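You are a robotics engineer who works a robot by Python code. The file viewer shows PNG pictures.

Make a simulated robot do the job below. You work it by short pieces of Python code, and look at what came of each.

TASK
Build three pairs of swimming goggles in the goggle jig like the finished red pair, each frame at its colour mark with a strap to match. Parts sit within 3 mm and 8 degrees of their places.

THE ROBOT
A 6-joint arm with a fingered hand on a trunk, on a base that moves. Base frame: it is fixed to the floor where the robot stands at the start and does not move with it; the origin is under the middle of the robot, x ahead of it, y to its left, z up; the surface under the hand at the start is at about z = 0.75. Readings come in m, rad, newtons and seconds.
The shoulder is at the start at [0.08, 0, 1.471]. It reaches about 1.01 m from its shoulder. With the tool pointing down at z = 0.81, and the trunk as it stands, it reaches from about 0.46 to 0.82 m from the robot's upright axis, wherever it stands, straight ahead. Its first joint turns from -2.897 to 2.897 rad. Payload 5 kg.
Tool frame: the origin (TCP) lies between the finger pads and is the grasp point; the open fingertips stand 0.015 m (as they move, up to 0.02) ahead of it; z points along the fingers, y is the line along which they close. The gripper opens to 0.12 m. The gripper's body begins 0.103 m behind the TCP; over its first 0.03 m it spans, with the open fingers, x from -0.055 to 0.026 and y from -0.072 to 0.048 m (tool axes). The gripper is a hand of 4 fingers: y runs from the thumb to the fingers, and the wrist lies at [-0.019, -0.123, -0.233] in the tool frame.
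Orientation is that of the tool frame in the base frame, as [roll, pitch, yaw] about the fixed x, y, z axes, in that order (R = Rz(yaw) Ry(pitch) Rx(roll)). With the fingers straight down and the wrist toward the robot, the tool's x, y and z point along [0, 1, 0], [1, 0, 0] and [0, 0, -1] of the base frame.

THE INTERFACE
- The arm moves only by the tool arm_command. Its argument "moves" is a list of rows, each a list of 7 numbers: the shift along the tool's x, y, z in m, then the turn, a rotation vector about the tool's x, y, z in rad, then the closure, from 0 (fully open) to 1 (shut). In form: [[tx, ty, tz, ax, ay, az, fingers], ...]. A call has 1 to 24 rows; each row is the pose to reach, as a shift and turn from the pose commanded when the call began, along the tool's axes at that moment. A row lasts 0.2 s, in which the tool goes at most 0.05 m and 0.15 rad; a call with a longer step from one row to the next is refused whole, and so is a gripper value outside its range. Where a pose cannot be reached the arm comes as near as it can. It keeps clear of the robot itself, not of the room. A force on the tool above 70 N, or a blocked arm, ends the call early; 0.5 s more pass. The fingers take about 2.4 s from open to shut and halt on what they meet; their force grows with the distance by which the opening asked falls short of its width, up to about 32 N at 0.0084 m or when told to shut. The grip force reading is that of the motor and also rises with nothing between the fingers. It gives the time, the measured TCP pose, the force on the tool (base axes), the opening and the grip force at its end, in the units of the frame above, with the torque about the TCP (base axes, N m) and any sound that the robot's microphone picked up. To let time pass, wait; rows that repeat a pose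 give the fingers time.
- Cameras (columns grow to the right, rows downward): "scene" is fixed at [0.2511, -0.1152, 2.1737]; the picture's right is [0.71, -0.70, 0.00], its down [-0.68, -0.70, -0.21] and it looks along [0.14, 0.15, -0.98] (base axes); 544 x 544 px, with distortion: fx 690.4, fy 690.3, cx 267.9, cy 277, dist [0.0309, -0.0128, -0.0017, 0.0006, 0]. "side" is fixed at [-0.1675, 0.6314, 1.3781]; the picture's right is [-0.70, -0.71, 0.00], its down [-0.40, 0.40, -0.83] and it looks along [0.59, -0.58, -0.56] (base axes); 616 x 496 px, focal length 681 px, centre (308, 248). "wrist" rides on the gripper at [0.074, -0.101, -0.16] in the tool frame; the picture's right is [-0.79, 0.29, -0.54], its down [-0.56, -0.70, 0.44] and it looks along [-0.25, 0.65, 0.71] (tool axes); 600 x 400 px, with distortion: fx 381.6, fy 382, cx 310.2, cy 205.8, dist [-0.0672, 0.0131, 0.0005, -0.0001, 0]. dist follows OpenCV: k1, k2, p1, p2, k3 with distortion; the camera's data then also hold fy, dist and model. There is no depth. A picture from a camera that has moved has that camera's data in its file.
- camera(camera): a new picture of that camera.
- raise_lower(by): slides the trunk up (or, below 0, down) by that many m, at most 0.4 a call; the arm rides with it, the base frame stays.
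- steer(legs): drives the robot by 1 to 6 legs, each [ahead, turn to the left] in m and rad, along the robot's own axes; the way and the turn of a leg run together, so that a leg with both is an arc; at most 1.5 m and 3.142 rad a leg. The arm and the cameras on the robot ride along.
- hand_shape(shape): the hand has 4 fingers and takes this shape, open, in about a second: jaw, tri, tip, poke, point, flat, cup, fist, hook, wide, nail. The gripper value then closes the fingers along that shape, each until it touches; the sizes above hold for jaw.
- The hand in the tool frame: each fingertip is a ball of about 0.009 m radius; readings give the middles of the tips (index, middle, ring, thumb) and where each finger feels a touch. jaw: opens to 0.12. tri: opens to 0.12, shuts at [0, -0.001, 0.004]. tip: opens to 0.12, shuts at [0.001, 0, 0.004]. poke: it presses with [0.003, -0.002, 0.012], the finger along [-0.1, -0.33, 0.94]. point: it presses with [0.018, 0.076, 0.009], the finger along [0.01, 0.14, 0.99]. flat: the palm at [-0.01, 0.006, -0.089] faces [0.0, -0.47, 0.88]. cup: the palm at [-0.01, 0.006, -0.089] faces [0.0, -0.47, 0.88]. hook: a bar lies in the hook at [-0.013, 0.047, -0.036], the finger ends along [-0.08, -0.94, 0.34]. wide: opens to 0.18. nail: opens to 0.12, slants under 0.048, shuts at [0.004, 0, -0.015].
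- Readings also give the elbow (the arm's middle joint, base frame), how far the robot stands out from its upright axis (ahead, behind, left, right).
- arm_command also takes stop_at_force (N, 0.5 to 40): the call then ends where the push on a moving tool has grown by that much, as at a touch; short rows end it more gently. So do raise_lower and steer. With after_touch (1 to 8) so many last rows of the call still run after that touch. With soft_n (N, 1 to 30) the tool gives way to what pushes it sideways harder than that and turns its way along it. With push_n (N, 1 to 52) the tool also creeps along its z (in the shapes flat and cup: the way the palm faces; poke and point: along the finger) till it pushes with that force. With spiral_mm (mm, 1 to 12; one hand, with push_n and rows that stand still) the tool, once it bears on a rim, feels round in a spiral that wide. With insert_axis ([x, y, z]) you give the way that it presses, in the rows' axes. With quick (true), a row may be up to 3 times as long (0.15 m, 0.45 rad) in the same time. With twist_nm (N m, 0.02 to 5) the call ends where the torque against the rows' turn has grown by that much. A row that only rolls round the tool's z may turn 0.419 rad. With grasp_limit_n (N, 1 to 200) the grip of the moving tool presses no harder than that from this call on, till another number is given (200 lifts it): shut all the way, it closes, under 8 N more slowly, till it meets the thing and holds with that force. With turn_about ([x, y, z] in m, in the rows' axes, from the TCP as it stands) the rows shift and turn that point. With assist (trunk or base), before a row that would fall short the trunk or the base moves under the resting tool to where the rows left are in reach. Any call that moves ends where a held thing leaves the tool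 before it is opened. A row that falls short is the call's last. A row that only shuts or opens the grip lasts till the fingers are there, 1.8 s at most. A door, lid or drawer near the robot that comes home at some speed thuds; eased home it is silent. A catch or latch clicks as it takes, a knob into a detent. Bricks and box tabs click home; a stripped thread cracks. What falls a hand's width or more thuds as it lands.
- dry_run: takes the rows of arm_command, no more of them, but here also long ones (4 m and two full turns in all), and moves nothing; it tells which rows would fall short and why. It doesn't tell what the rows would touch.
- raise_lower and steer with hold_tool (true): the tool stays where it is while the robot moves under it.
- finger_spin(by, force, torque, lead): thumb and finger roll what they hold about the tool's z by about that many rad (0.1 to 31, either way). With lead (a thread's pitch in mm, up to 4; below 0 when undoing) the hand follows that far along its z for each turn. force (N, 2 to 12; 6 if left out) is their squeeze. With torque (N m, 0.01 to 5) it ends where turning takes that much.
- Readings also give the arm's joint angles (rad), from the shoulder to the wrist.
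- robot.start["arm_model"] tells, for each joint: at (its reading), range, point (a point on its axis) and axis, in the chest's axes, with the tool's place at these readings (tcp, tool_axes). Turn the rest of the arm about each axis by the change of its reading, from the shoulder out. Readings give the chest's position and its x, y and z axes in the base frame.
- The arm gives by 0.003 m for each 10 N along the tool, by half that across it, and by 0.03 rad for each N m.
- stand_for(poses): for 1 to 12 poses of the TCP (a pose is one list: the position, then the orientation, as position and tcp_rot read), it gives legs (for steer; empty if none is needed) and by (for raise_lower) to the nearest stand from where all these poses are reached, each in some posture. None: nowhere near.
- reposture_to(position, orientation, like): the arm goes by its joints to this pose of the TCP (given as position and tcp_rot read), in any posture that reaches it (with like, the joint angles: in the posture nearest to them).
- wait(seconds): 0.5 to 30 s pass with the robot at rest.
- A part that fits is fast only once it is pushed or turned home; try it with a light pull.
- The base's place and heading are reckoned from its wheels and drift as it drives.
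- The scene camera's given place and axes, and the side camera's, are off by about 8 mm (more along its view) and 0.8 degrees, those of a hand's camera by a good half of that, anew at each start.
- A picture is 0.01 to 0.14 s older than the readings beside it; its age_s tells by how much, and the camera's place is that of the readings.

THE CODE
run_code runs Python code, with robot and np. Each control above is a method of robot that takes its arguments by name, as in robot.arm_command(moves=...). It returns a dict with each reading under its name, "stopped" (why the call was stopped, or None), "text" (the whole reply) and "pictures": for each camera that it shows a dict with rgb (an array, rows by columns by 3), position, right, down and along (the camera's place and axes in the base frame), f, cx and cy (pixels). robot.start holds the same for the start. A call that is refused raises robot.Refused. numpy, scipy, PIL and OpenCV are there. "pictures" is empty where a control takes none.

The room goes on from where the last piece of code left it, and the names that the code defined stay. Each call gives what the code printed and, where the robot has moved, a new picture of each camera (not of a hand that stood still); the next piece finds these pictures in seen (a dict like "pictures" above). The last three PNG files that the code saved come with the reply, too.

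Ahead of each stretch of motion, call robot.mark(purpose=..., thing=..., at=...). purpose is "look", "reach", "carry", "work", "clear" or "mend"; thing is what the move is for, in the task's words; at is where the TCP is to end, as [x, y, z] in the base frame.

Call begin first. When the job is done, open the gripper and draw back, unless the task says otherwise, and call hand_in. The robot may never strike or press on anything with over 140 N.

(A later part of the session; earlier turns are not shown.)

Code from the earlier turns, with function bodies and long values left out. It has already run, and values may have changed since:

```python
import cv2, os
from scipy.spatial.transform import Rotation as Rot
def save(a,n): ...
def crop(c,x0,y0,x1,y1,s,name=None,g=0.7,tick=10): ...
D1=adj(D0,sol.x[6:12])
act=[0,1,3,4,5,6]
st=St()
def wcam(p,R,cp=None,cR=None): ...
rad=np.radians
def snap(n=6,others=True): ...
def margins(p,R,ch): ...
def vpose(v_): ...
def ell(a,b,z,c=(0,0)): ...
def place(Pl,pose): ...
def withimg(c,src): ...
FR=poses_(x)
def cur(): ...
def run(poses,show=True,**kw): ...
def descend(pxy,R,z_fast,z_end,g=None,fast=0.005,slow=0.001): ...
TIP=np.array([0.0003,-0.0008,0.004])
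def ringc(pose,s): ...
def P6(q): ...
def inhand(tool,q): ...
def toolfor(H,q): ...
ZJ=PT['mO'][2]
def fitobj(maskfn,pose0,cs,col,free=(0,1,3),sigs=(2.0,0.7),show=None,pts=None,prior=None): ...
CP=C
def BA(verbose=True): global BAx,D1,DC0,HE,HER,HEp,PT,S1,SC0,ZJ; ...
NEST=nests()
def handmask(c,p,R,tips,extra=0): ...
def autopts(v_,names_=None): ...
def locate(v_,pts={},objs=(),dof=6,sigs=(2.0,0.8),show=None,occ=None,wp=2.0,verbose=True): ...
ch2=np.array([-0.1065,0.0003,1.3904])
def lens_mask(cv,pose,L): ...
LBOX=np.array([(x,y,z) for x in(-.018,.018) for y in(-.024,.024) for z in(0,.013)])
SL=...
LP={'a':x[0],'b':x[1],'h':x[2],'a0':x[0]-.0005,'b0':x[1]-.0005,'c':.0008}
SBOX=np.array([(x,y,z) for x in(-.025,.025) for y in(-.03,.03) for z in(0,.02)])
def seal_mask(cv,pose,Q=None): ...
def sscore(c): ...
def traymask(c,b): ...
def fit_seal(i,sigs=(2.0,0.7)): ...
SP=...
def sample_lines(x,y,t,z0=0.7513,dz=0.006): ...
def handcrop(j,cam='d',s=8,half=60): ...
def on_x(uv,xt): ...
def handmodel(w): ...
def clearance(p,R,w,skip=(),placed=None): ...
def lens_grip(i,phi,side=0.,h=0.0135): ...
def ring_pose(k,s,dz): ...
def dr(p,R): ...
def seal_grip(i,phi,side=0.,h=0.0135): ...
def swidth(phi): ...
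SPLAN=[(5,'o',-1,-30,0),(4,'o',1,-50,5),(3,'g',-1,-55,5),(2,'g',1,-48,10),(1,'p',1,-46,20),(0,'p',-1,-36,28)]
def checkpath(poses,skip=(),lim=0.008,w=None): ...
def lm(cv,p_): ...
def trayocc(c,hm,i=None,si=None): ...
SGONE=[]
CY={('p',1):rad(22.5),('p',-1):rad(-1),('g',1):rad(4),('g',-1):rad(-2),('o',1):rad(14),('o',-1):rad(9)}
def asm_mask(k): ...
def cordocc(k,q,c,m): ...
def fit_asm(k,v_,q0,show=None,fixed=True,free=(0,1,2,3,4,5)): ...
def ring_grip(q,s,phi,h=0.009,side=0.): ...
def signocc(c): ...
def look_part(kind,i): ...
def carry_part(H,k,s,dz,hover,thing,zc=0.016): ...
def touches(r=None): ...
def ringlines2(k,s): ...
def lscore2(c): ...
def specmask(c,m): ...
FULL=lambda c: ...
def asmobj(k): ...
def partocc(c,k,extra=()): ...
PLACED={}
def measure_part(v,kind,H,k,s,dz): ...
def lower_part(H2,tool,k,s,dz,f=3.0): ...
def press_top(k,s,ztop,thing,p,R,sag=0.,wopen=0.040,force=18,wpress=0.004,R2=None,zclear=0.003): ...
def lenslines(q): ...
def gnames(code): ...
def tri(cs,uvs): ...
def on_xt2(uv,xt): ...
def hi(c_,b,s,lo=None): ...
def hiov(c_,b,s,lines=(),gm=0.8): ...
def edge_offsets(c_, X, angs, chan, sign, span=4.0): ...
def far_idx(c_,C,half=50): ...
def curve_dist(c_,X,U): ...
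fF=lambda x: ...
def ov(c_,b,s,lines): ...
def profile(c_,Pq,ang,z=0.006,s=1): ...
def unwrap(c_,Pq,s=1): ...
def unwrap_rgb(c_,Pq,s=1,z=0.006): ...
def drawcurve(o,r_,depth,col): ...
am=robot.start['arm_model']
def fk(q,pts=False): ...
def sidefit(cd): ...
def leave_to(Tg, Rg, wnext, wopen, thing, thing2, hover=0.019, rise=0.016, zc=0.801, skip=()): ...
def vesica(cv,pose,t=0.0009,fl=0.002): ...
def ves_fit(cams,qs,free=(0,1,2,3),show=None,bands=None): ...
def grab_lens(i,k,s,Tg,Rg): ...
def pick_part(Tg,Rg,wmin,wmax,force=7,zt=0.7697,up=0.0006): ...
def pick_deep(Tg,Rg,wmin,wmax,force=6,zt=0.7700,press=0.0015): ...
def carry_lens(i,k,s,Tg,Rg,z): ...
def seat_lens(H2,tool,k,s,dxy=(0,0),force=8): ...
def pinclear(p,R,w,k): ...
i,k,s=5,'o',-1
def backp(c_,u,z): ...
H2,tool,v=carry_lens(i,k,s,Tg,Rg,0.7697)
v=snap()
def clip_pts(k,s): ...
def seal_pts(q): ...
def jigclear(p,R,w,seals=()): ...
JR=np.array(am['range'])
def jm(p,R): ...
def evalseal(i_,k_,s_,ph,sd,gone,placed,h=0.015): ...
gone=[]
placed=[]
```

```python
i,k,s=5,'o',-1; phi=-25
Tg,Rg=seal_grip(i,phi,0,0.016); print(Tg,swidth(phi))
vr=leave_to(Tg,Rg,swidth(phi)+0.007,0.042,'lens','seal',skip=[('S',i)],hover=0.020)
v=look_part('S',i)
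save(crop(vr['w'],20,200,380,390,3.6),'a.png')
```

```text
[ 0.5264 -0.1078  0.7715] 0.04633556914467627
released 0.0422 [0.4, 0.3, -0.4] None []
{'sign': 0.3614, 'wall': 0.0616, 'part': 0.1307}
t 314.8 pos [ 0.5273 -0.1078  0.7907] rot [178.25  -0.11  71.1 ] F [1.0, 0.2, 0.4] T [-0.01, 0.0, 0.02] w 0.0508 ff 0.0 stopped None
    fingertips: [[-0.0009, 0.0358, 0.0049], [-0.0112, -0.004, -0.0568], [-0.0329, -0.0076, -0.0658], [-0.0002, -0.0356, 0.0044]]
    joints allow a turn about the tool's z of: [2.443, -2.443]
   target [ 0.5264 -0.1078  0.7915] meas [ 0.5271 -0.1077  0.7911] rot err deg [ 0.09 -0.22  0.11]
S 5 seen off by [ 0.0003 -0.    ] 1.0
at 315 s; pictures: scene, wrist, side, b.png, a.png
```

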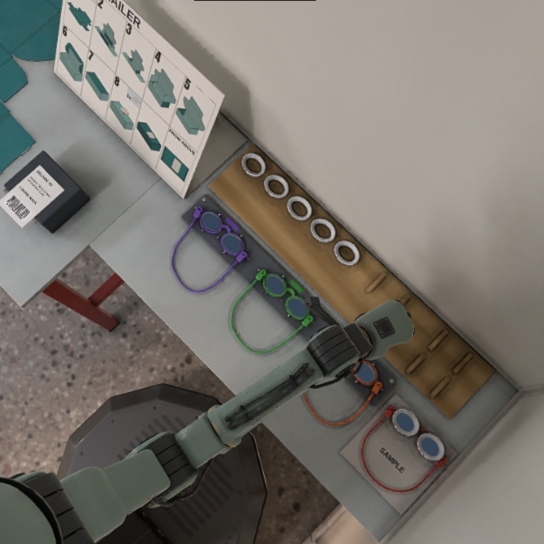

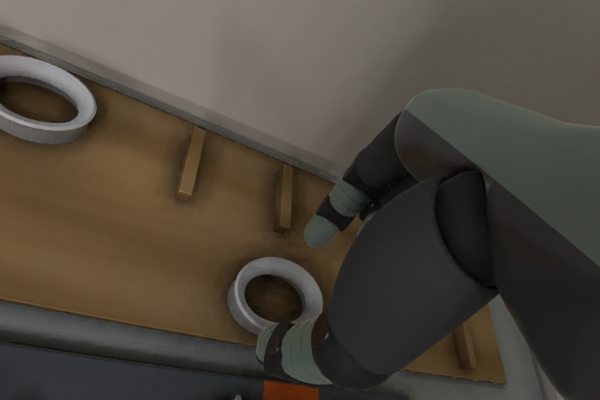

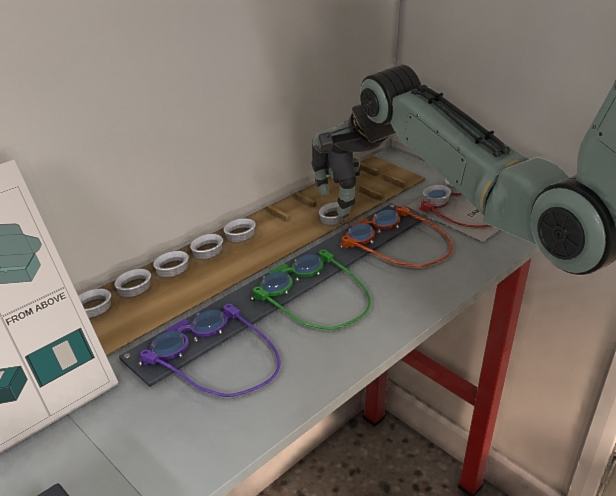

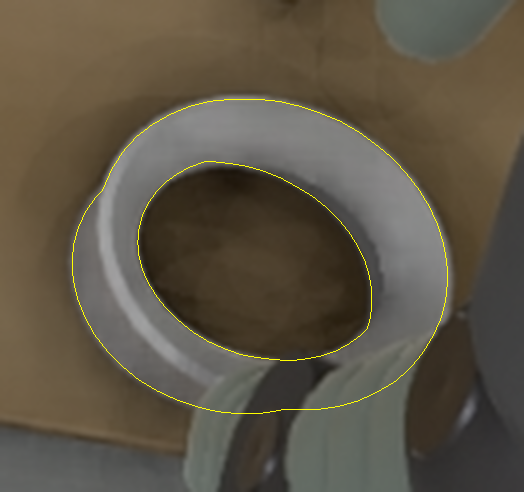

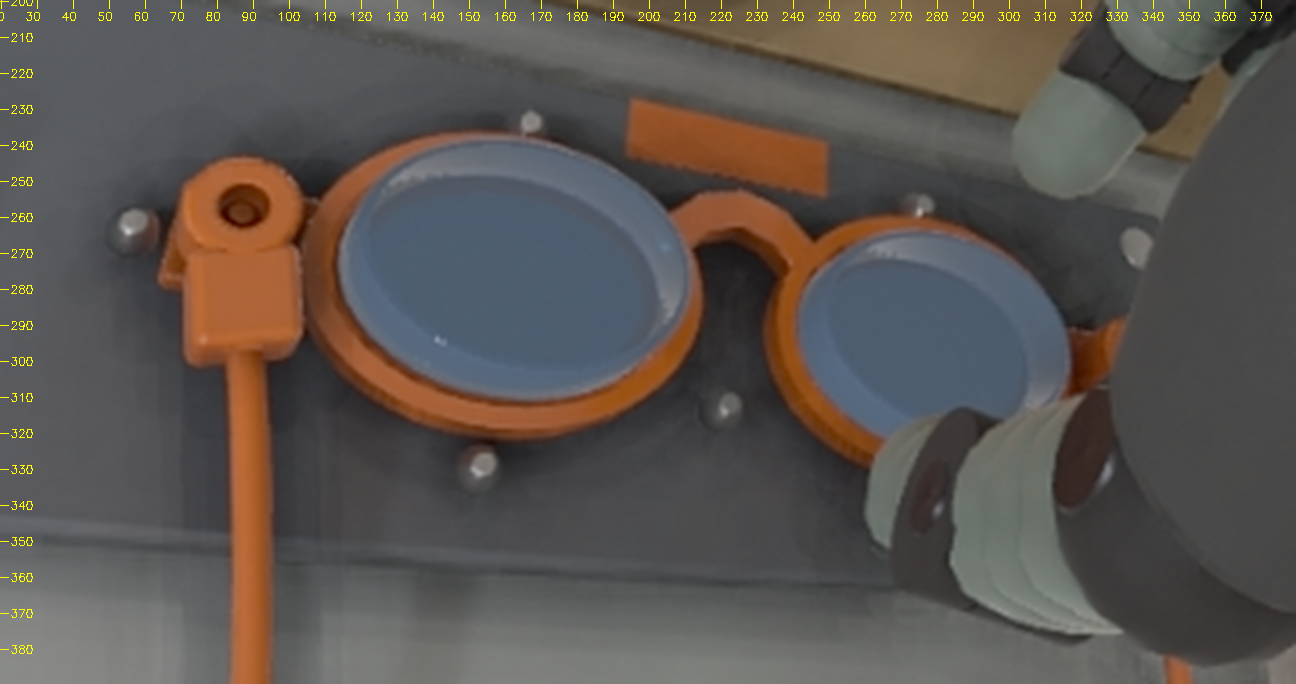

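```python
def pick_seal(Tg,Rg,w0,force=7):
    r=run(descend(Tg,Rg,Tg[2]+0.012,Tg[2],fast=0.005,slow=0.003),stop_at_force=2.0,show=False)
    z=st.m[0][2]; print('down at',st.m[0],r['stopped'],r['contact_force'],touches(r) if 'touch:' in r['text'] else '')
    if r['stopped']: raise RuntimeError('met something')
    st.est=(Tg.copy(),Rg)
    r=run([(Tg,Rg,1.0)]*4,grasp_limit_n=force); st.est=(Tg.copy(),Rg)
    tips=np.array(r['fingertips']); w=tips[0,1]-tips[3,1]-0.018; print('tip gap %.4f of %.4f'%(w,w0))
    if not(w0-0.012<w<w0+0.003 and r['finger_force']>3): raise RuntimeError('bad grip')
    return r
r=pick_seal(Tg,Rg,swidth(phi))
v=snap(); p,R=vpose(v); c=withimg(wcam(p,R,HEp,HER),v['w']); hm=handmask(None,None,None,v['tips'])
qq=fitobj(lambda cv,p_:seal_mask(cv,p_),np.r_[SL[i][:2],0.7525,SL[i][3]],[(c,trayocc(c,hm,None,i))],sscore,pts=SBOX,show='a.png',prior=[.003,.003,.003,.1,1,1]); print(SL[i],qq,np.degrees(qq[3]))
H=inhand((p,R),qq); print(H[0])
save(hiov(v['w'],(210,210,360,360),7),'c.png')
```

```text
down at [ 0.5263 -0.1074  0.7702] None [0.2, 0.1, 1.2] 
t 318.1 pos [ 0.5264 -0.1076  0.7706] rot [178.13  -0.23  71.1 ] F [0.3, -1.0, 0.0] T [0.02, -0.04, 0.01] w 0.0398 ff 6.9 stopped None
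    mean force: [-0.12, -0.1, 0.21]
    fingertips: [[-0.0005, 0.0275, 0.0045], [-0.0114, -0.003, -0.0679], [-0.0324, -0.0067, -0.0758], [-0.0005, -0.0298, 0.0037]]
    touch: [[0.0006, 0.0217, 0.0049], -, -, [-0.0006, -0.0227, 0.0047]]
    joints allow a turn about the tool's z of: [2.269, -2.269]
   target [ 0.5264 -0.1078  0.7715] meas [ 0.5263 -0.1074  0.7704] rot err deg [ 0.15 -0.33  0.07]
tip gap 0.0393 of 0.0463
[np.float64(0.5258418066003966), np.float64(-0.1072623200820936), 0.7515, np.float64(0.10463932689294086)] [ 0.5264 -0.1064  0.7525  0.1355  0.      0.    ] 7.760781806639166
[ 0.001  -0.0008  0.0182]
at 318 s; pictures: scene, wrist, side, a.png, c.png
```

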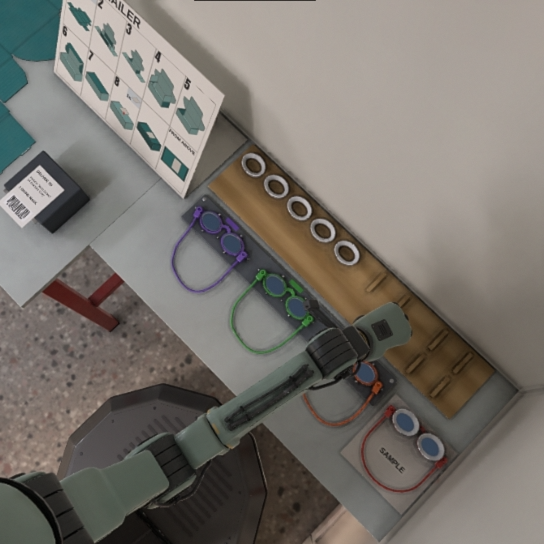

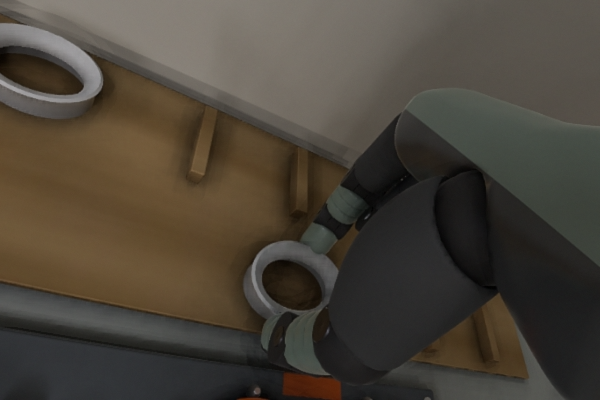

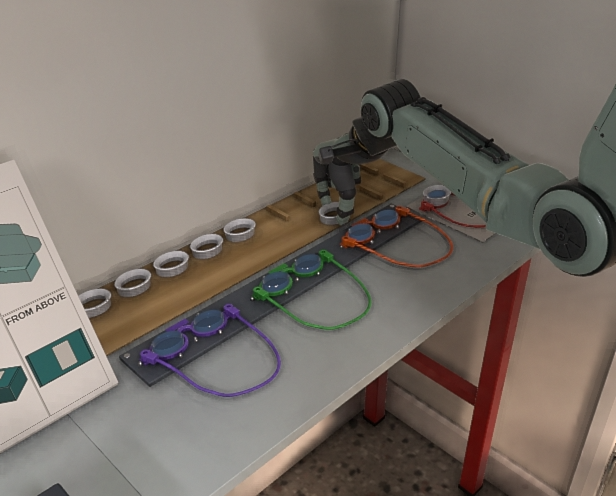

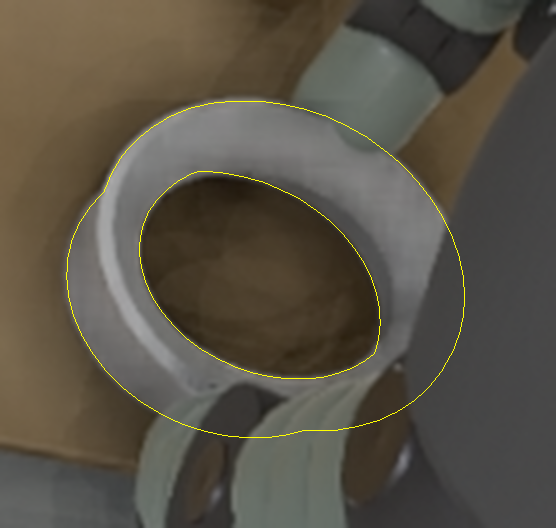

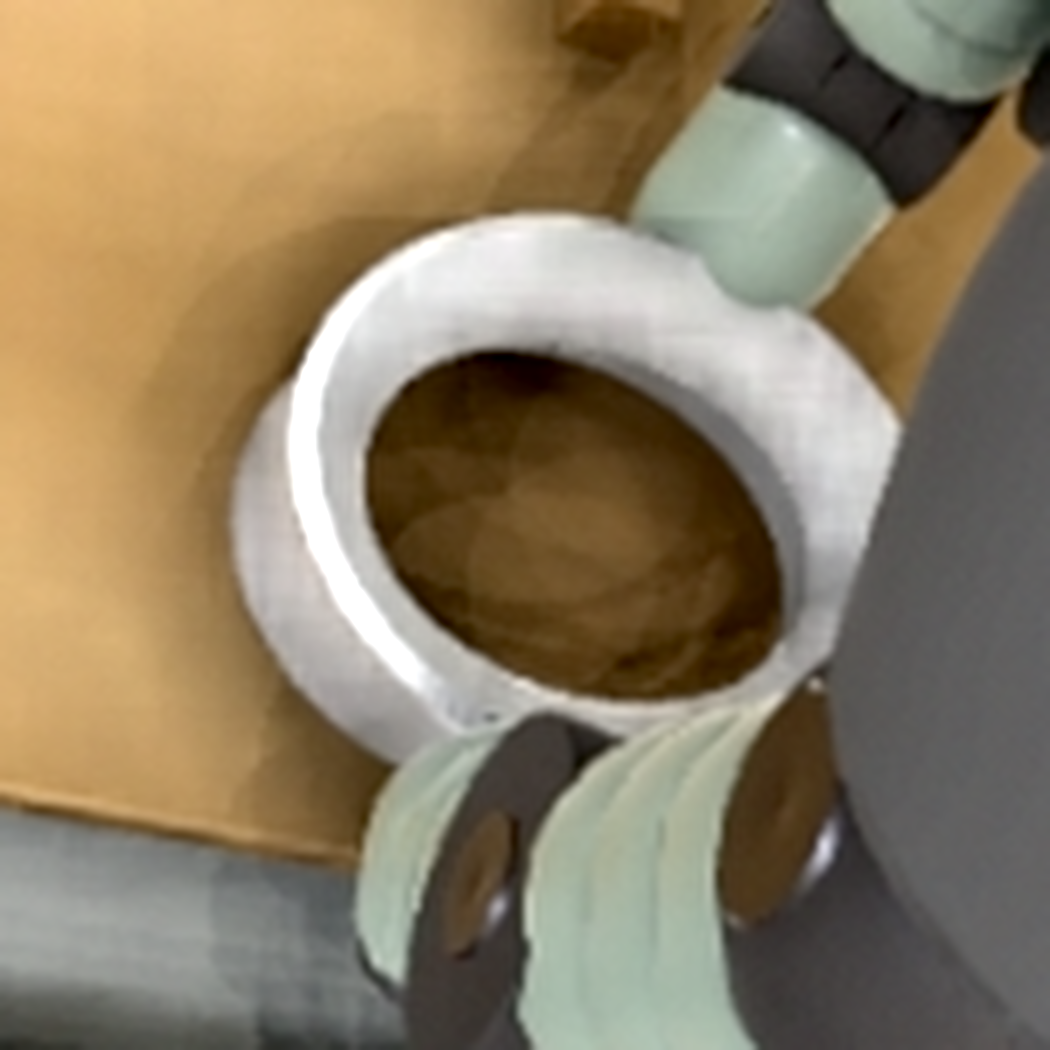

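```python
def sscore2(c):
    f=c['rgbf']; mn=f.min(-1); s=f.sum(-1)+18
    return (np.clip((mn-58)/14,0,1)*np.clip(1-(np.abs(f[...,2]-f[...,0])/s-0.035)/0.03,0,1)).astype(np.float32)
def refit_frame(k,v_):
    pts=autopts(v_); p_,R_=vpose(v_); c_=withimg(wcam(p_,R_,HEp,HER),v_['w']); po=partocc(c_,k)
    pts={n_:u for n_,u in pts.items() if not (po[int(u[1]),int(u[0])] and n_[1]!='T')}
    tool_,cw,hm_=locate(v_,pts,verbose=False)
    qf=fit_asm(k,{**v_,'hm':np.maximum(v_['hm'],partocc(cw,k))},np.r_[FR[k][:2],ZJ,FR[k][3],0,0],fixed=False,free=(0,1,3))
    print(k,len(pts),'frame',((qf[:2]-np.array(NEST[k][:2]))*1000).round(1),np.degrees(qf[3]).round(2),'was',((np.array(FR[k][:2])-np.array(NEST[k][:2]))*1000).round(1),np.degrees(FR[k][3]).round(2))
    out={}
    for s_ in (1,-1):
        if PLACED.get((k,s_),('',))[0]!='L': continue
        q_=np.r_[ringc(list(qf[:4]),s_)[:2],ZJ+0.0024,qf[3],0,0]
        m=FULL(cw).down(lens_mask(FULL(cw),P6(q_),LP))
        def lm2(cv,p_): return cv.poly(place(np.r_[ell(LP['a'],LP['b'],0.0024),ell(LP['a'],LP['b'],LP['h'])],p_))
        ql=fitobj(lm2,q_,[(cw,np.maximum(v_['hm'],specmask(cw,m)))],lscore2,pts=LBOX,prior=[.002,.002,.003,.05,1,1]); out[s_]=ql
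        print('   lens',s_,((ql[:2]-q_[:2])*1000).round(1),np.degrees(ql[3]-qf[3]).round(1))
    return qf,out
qf,lq=refit_frame('o',vr)
FR['o']=np.array([qf[0],qf[1],ZJ,qf[3]])
for s_ in lq: PLACED[('o',s_)]=('L',lq[s_])
SGONE.append(i)
st.est=(np.r_[Tg[:2],p[2]+0.0003],Rg)
v,Tp,Rp=carry_part(H,k,s,0.006,0.0125,'seal',zc=0.02)
save((sscore2(v['w'])[200:380,180:380]*255).astype(np.uint8).repeat(4,0).repeat(4,1),'a.png')
H2,tool=measure_part(v,'S',H,k,s,0.006)
```

```text
o 5 frame [ 1.3 -1. ] -0.05 was [ 0.2 -0.3] 0.48
   lens 1 [-0.4  0.7] 0.8
   lens -1 [-1.2  1. ] -2.0
{'sign': 0.3613, 'wall': 0.0665, 'part': 1}
t 319.8 pos [ 0.4489 -0.1564  0.7948] rot [178.48  -0.17  63.31] F [-0.4, 0.0, 0.0] T [0.02, -0.01, -0.03] w 0.0398 ff 6.4 stopped None
    fingertips: [[-0.0005, 0.0275, 0.0045], [-0.011, -0.0028, -0.0686], [-0.0321, -0.0056, -0.0781], [-0.0005, -0.0298, 0.0037]]
    touch: [[0.001, 0.0208, 0.0048], -, -, [0.0002, -0.0229, 0.0036]]
    joints allow a turn about the tool's z of: [1.745, -2.443]
   target [ 0.4475 -0.1571  0.793 ] meas [ 0.4481 -0.157   0.7942] rot err deg [0.14 0.13 0.11]
locate d [-0.0005  0.0004  0.0001 -0.0001  0.      0.0007] tool [ 0.4471 -0.1569  0.7938] pt res [[-0.6, 0.6], [-0.2, -0.1], [0.2, -0.1], [-0.4, 0.5]]
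['oL', 'oTL', 'oBL', 'oN']
moved in hand [ 0.0004 -0.0002] 0.7 | off target [0.     0.     0.0133] 0.8
at 320 s; pictures: scene, wrist, side, a.png, c.png, b.png
```

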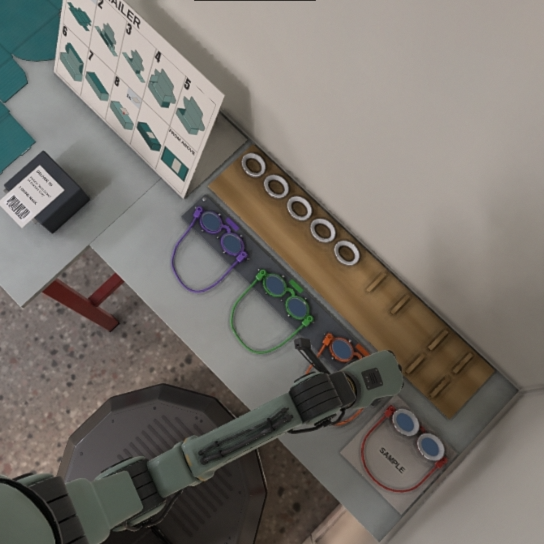

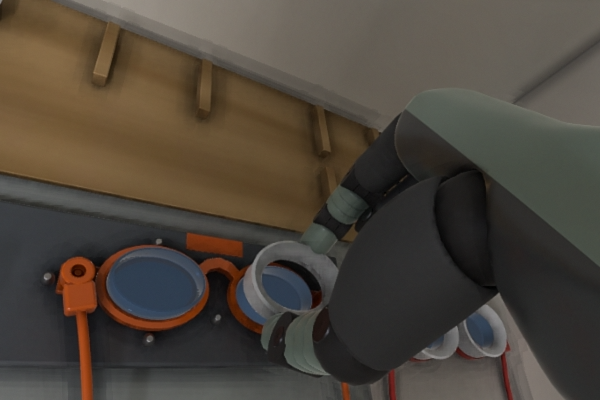

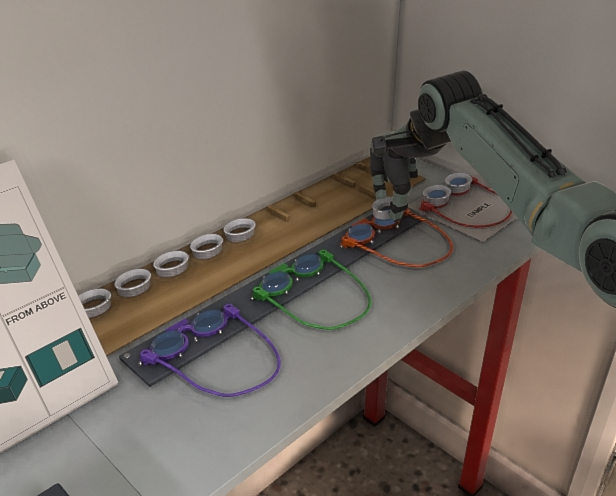

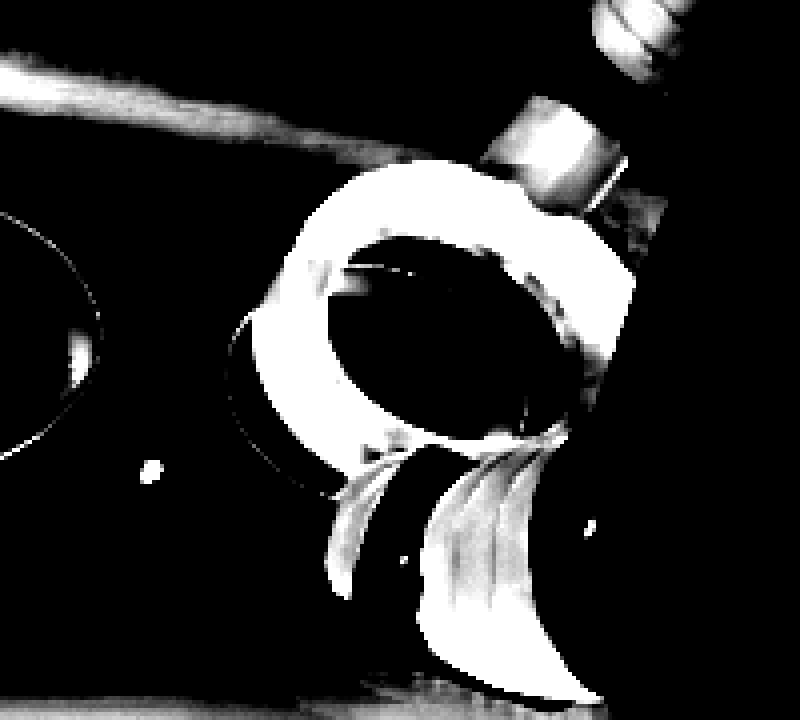

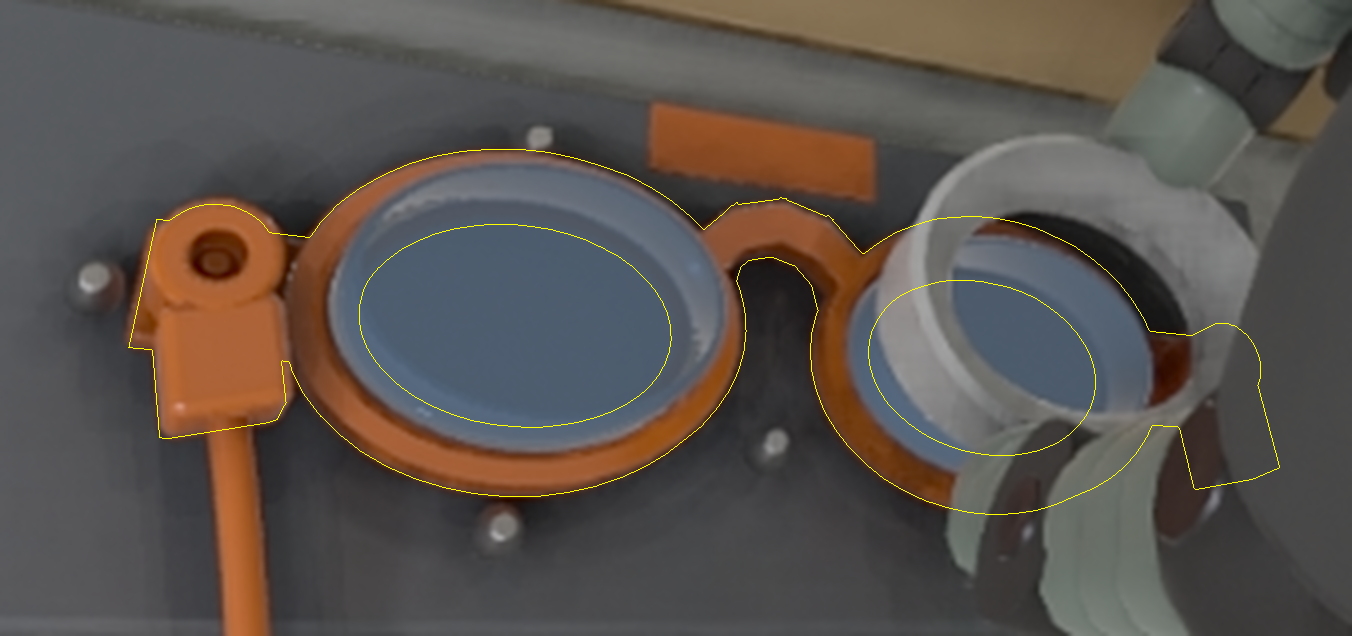

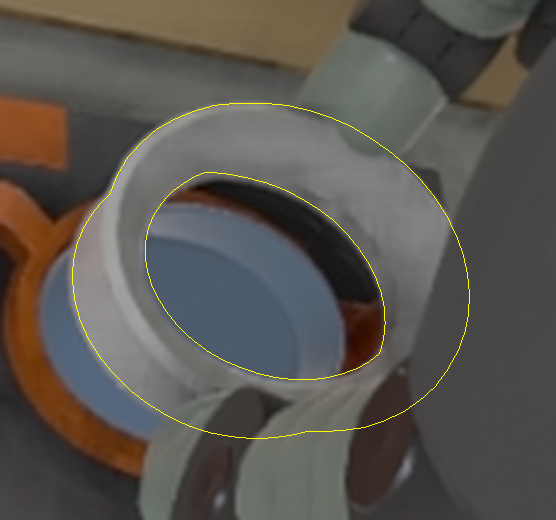

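```python
def sounds(r): return [l for l in r['text'].split('\n') if any(w in l.lower() for w in ('sound','hear','snap','click','thud'))]
def lower_seal(H2,tool,k,s,dxy=(0,0),dyaw=0,f=4):
    p,R=cur(); tg=ring_pose(k,s,0.006); tg[:2]+=dxy; tg[3]+=rad(dyaw); Tp,Rp=toolfor(H2,tg)
    dR=Rot.from_matrix(Rp@tool[1].T).as_rotvec(); Rp=Rot.from_rotvec([0,0,dR[2]]).as_matrix()@R
    r=run(descend(Tp,Rp,Tp[2]+0.0100,Tp[2]-0.002,fast=0.002,slow=0.0017),stop_at_force=f,show=False)
    z=st.m[0][2]; print('resistance %.4f above seat'%(z-Tp[2]),r['stopped'] is not None,r['contact_force'],r['torque'],r['gripper_width'],'z',z,sounds(r),touches(r))
    st.est=(np.r_[Tp[:2],(z-0.0005) if r['stopped'] else Tp[2]-0.002],Rp); return z-Tp[2],Tp
gap,Tp=lower_seal(H2,tool,k,s,(-0.0006,0.0005),-1)
v=snap(); save(hiov(v['w'],(190,210,360,360),7),'a.png'); save(hiov(withimg(D1,v['d']),(335,180,475,255),9),'b.png')
```

```text
resistance -0.0000 above seat True [-0.4, -0.4, 0.3] [0.01, 0.03, 0.02] 0.0405 z 0.7804378260249978 ['heard: snap'] [[ 0.0011  0.0218  0.0034]
 [-0.0002 -0.0239  0.0039]]
at 323 s; pictures: scene, wrist, side, a.png, b.png
```

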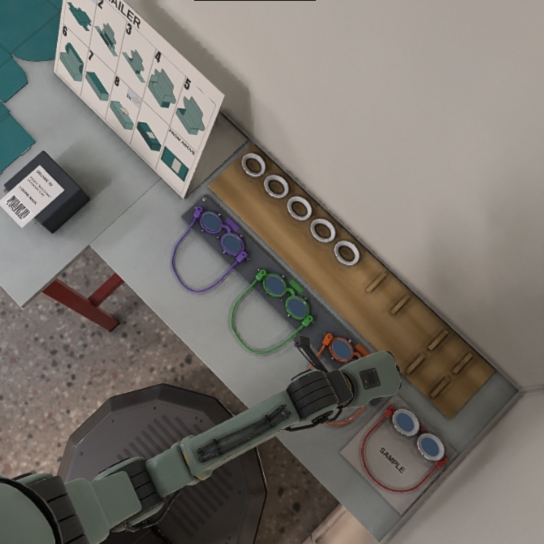

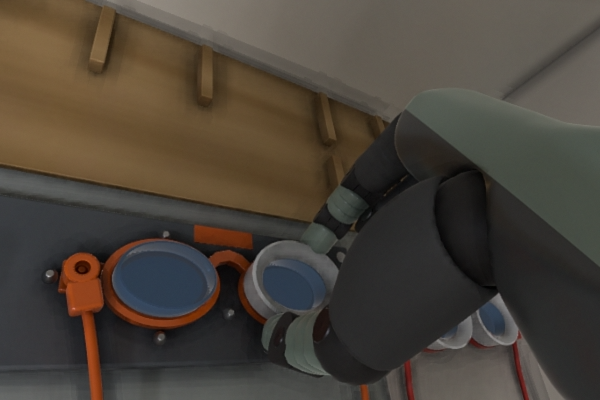

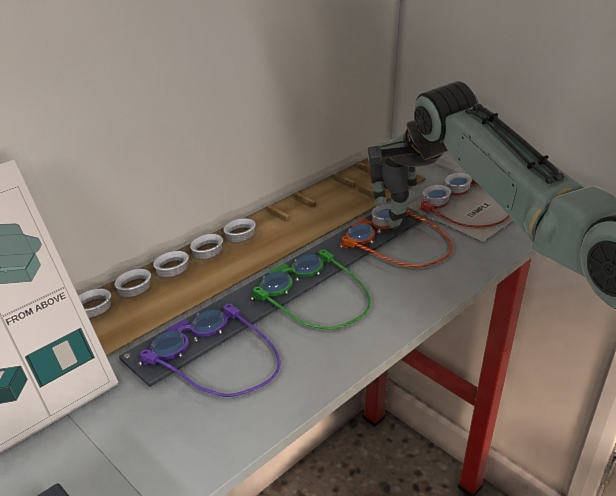

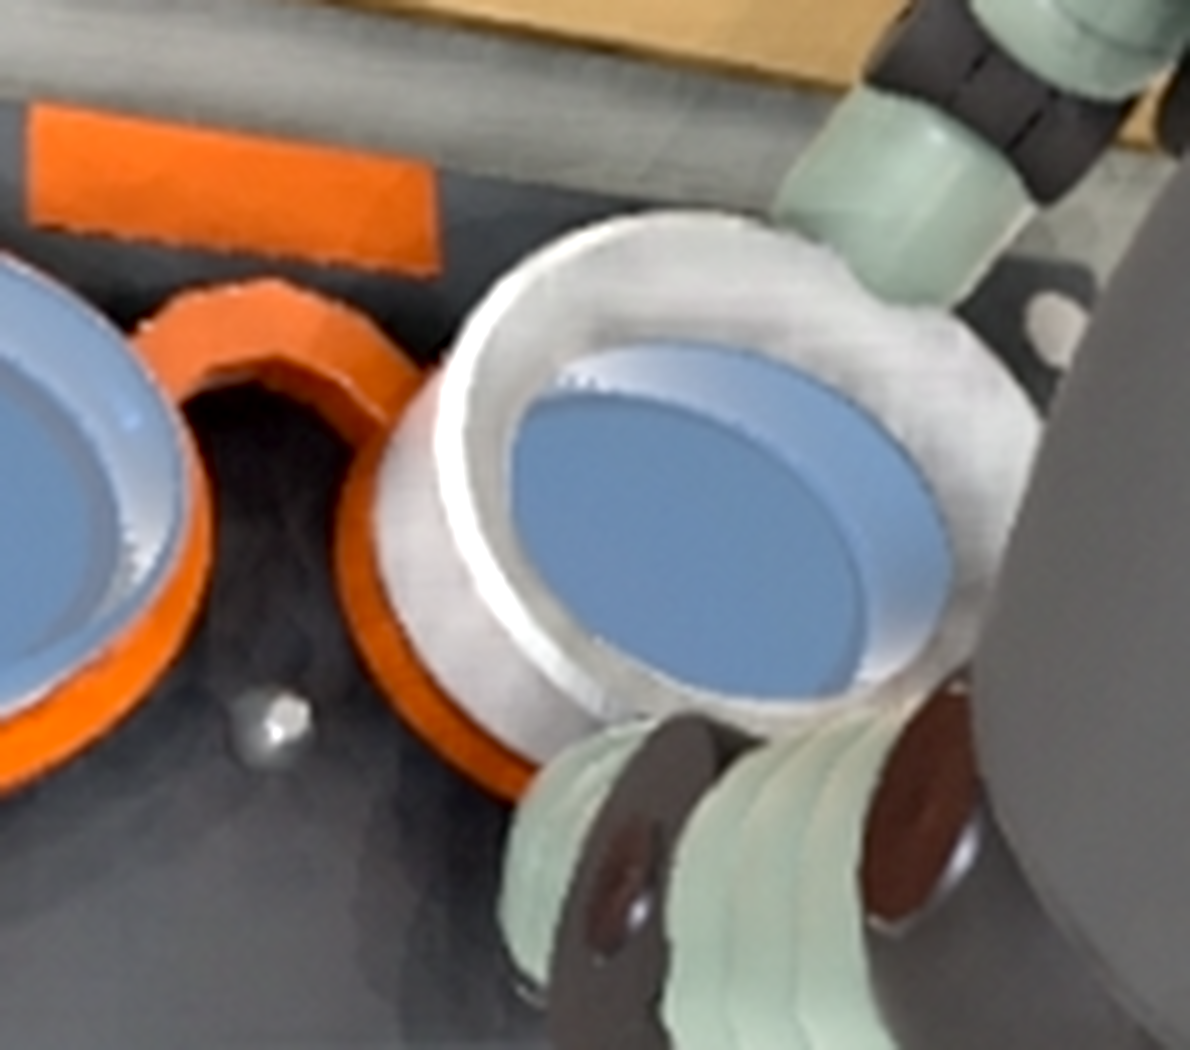

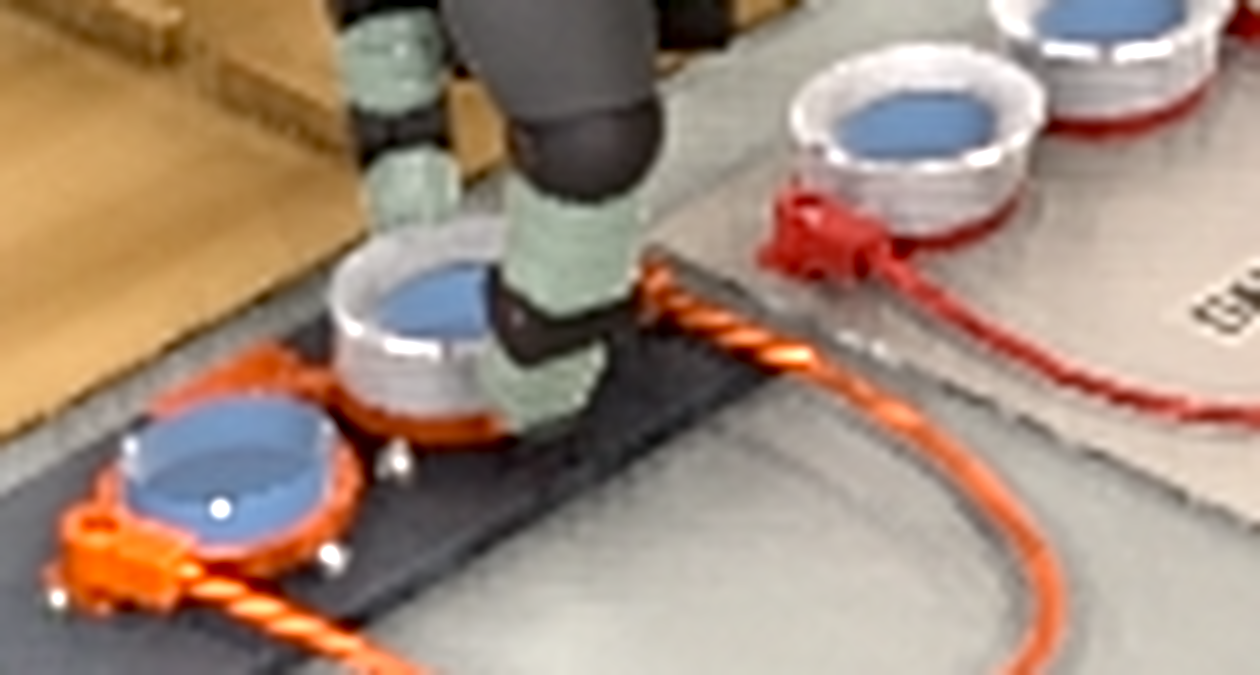

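```python
robot.mark(purpose='work',thing='seal',at=list(Tp))
v_a=v; p,R=cur(); p=np.r_[p[:2],st.m[0][2]]; st.est=(p,R)
r=run([(p+[0,0,0.0013],R,1.0),(p+[0,0,0.0028],R,1.0),(p+[0,0,0.0028],R,1.0)])
st.est=(p+[0,0,0.0028],R)
v_b=snap()
b_=(40,215,350,355)
save(np.concatenate([hiov(v_a['w'],b_,4),hiov(v_b['w'],b_,4)],0),'a.png')
b_=(335,195,435,252)
save(np.concatenate([hiov(v_a['d'],b_,10),hiov(v_b['d'],b_,10)],0),'b.png')
```

```text
t 323.3 pos [ 0.4468 -0.1544  0.7836] rot [177.9    0.    61.48] F [0.0, -0.1, 0.0] T [-0.01, -0.01, -0.05] w 0.0402 ff 7.8 stopped None
    fingertips: [[-0.0005, 0.0275, 0.0045], [-0.011, -0.0028, -0.0686], [-0.0321, -0.0056, -0.0781], [-0.0005, -0.0298, 0.0037]]
    touch: [[0.0005, 0.0205, 0.004], -, -, [0.0002, -0.0233, 0.0021]]
    joints allow a turn about the tool's z of: [1.92, -2.618]
   target [ 0.4465 -0.1564  0.7832] meas [ 0.4466 -0.1551  0.783 ] rot err deg [-0.31 -0.28  0.07]
at 323 s; pictures: scene, wrist, side, a.png, b.png
```

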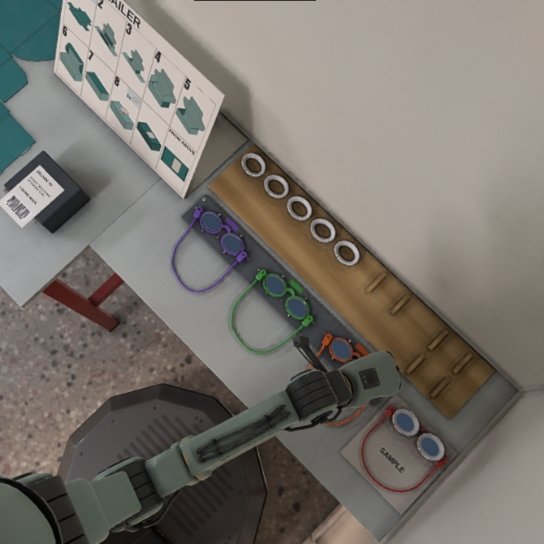

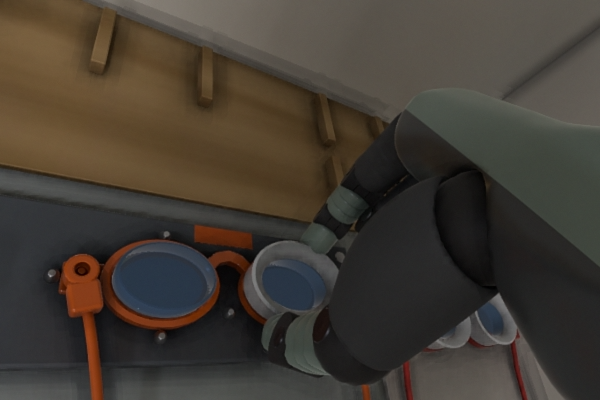

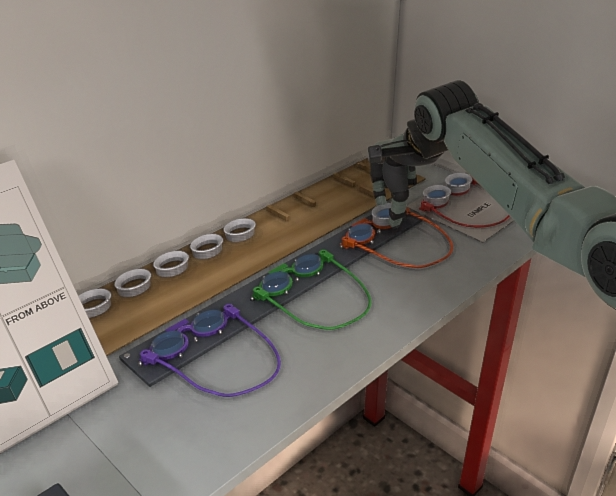

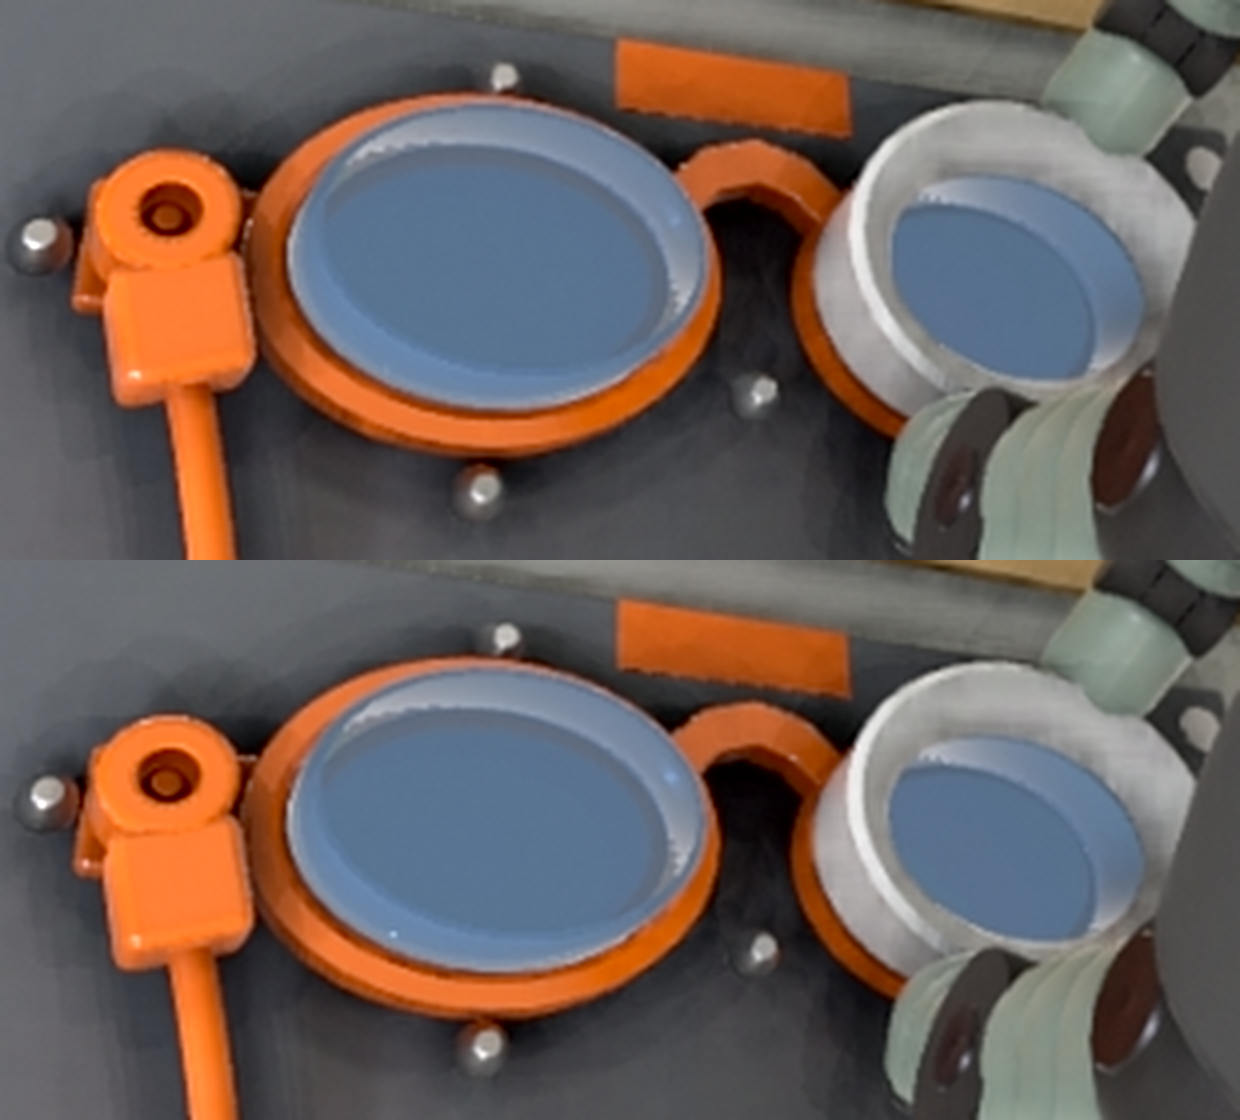

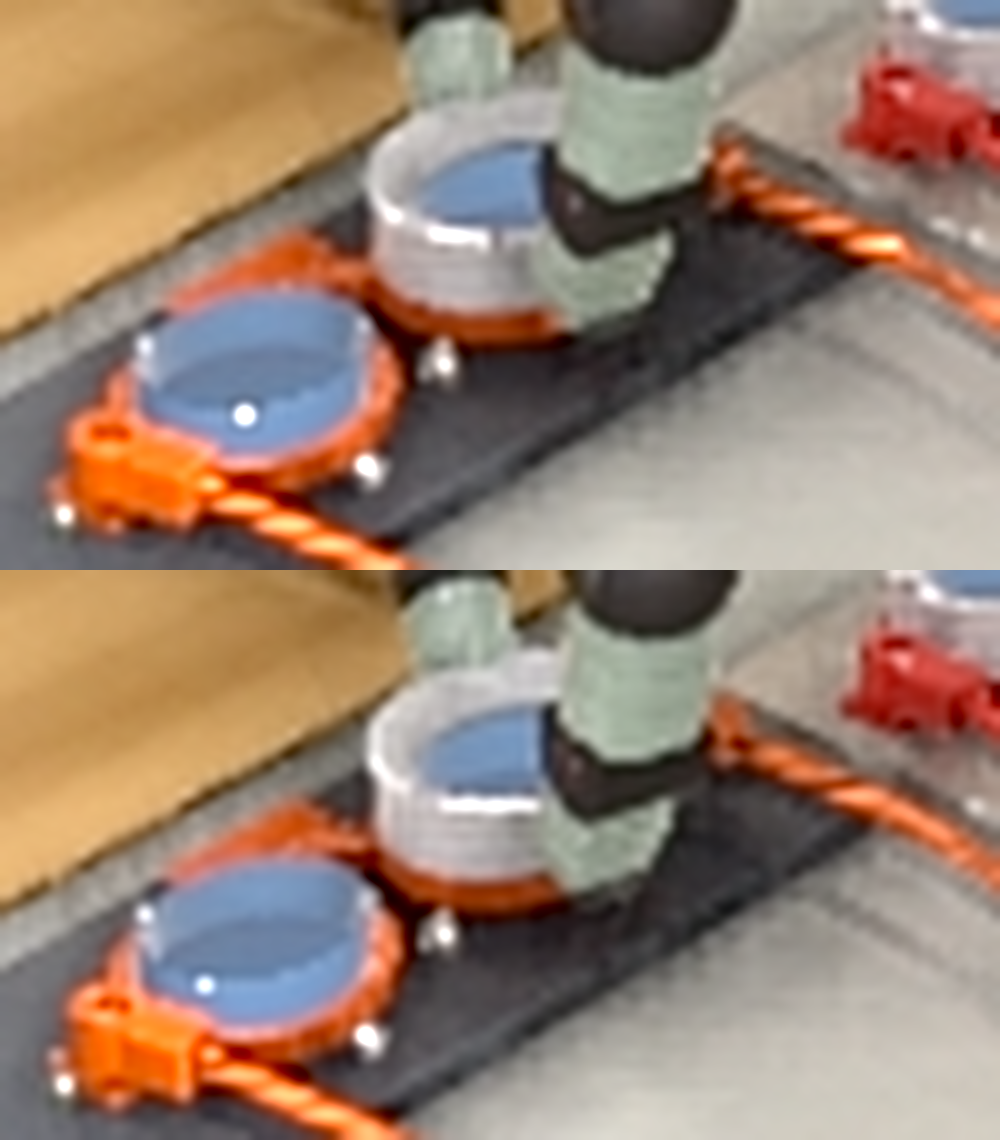

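```python
p,R=cur(); r=run([(p-[0,0,0.0016],R,1.0),(p-[0,0,0.0032],R,1.0)],stop_at_force=3)
st.est=(np.r_[p[:2],st.m[0][2]-0.0003],R)
PLACED[(k,s)]=('S',np.r_[ring_pose(k,s,0.006),0,0])
i,k,s,phi,side=4,'o',1,-42,16
print(evalseal(i,k,s,phi,side,SGONE,[('o',-1)],h=0.016))
Tg,Rg=seal_grip(i,phi,side,0.016); print(Tg,swidth(phi))
vr=leave_to(Tg-[0.003,0,0],Rg,swidth(phi)+0.005,0.052,'seal','seal',skip=[('S',i)],hover=0.021,rise=0.018,zc=0.808)
v=look_part('S',i)
save(crop(vr['w'],20,200,380,390,3.6),'a.png'); save(cv2.resize(v['w']['rgb'],None,fx=2,fy=2,interpolation=cv2.INTER_CUBIC),'c.png')
```

```text
t 323.9 pos [ 0.4473 -0.1562  0.7801] rot [177.9   -0.06  61.54] F [1.1, 0.2, 0.8] T [0.02, 0.03, 0.02] w 0.0402 ff 7.2 stopped None
    fingertips: [[-0.0005, 0.0275, 0.0045], [-0.011, -0.0028, -0.0686], [-0.0321, -0.0056, -0.0781], [-0.0005, -0.0298, 0.0037]]
    touch: [[0.0017, 0.0204, 0.0029], -, -, [0.0, -0.0229, 0.0044]]
    joints allow a turn about the tool's z of: [1.92, -2.618]
   target [ 0.4465 -0.1564  0.78  ] meas [ 0.4475 -0.156   0.7801] rot err deg [-0.29 -0.29  0.12]
{'wall': 0.0046, 'sign': 0.2107, 'part': 0.0151, 'clip': np.float64(0.0023), 'seal': np.float64(0.0136), 'jm': np.float64(0.71)}
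[0.6001 0.0404 0.7713] 0.04901237256716387
released 0.0524 [0.5, -0.2, 0.6] None []
{'sign': 0.2118, 'wall': 0.0076, 'part': 0.0241}
t 328.4 pos [0.5988 0.0405 0.7926] rot [178.13 -15.99  45.09] F [0.2, 0.1, 0.9] T [-0.02, 0.02, -0.03] w 0.0543 ff 0.1 stopped None
    fingertips: [[-0.0004, 0.0356, 0.005], [-0.0123, -0.0035, -0.0562], [-0.0334, -0.0077, -0.0651], [-0.0004, -0.0369, 0.0033]]
    joints allow a turn about the tool's z of: [1.745, -2.618]
   target [0.5971 0.0404 0.7923] meas [0.5985 0.0413 0.7928] rot err deg [-0.17 -0.2  -0.01]
S 4 seen off by [-0.0001  0.0003] 0.6
at 328 s; pictures: scene, wrist, side, b.png, a.png, c.png
```

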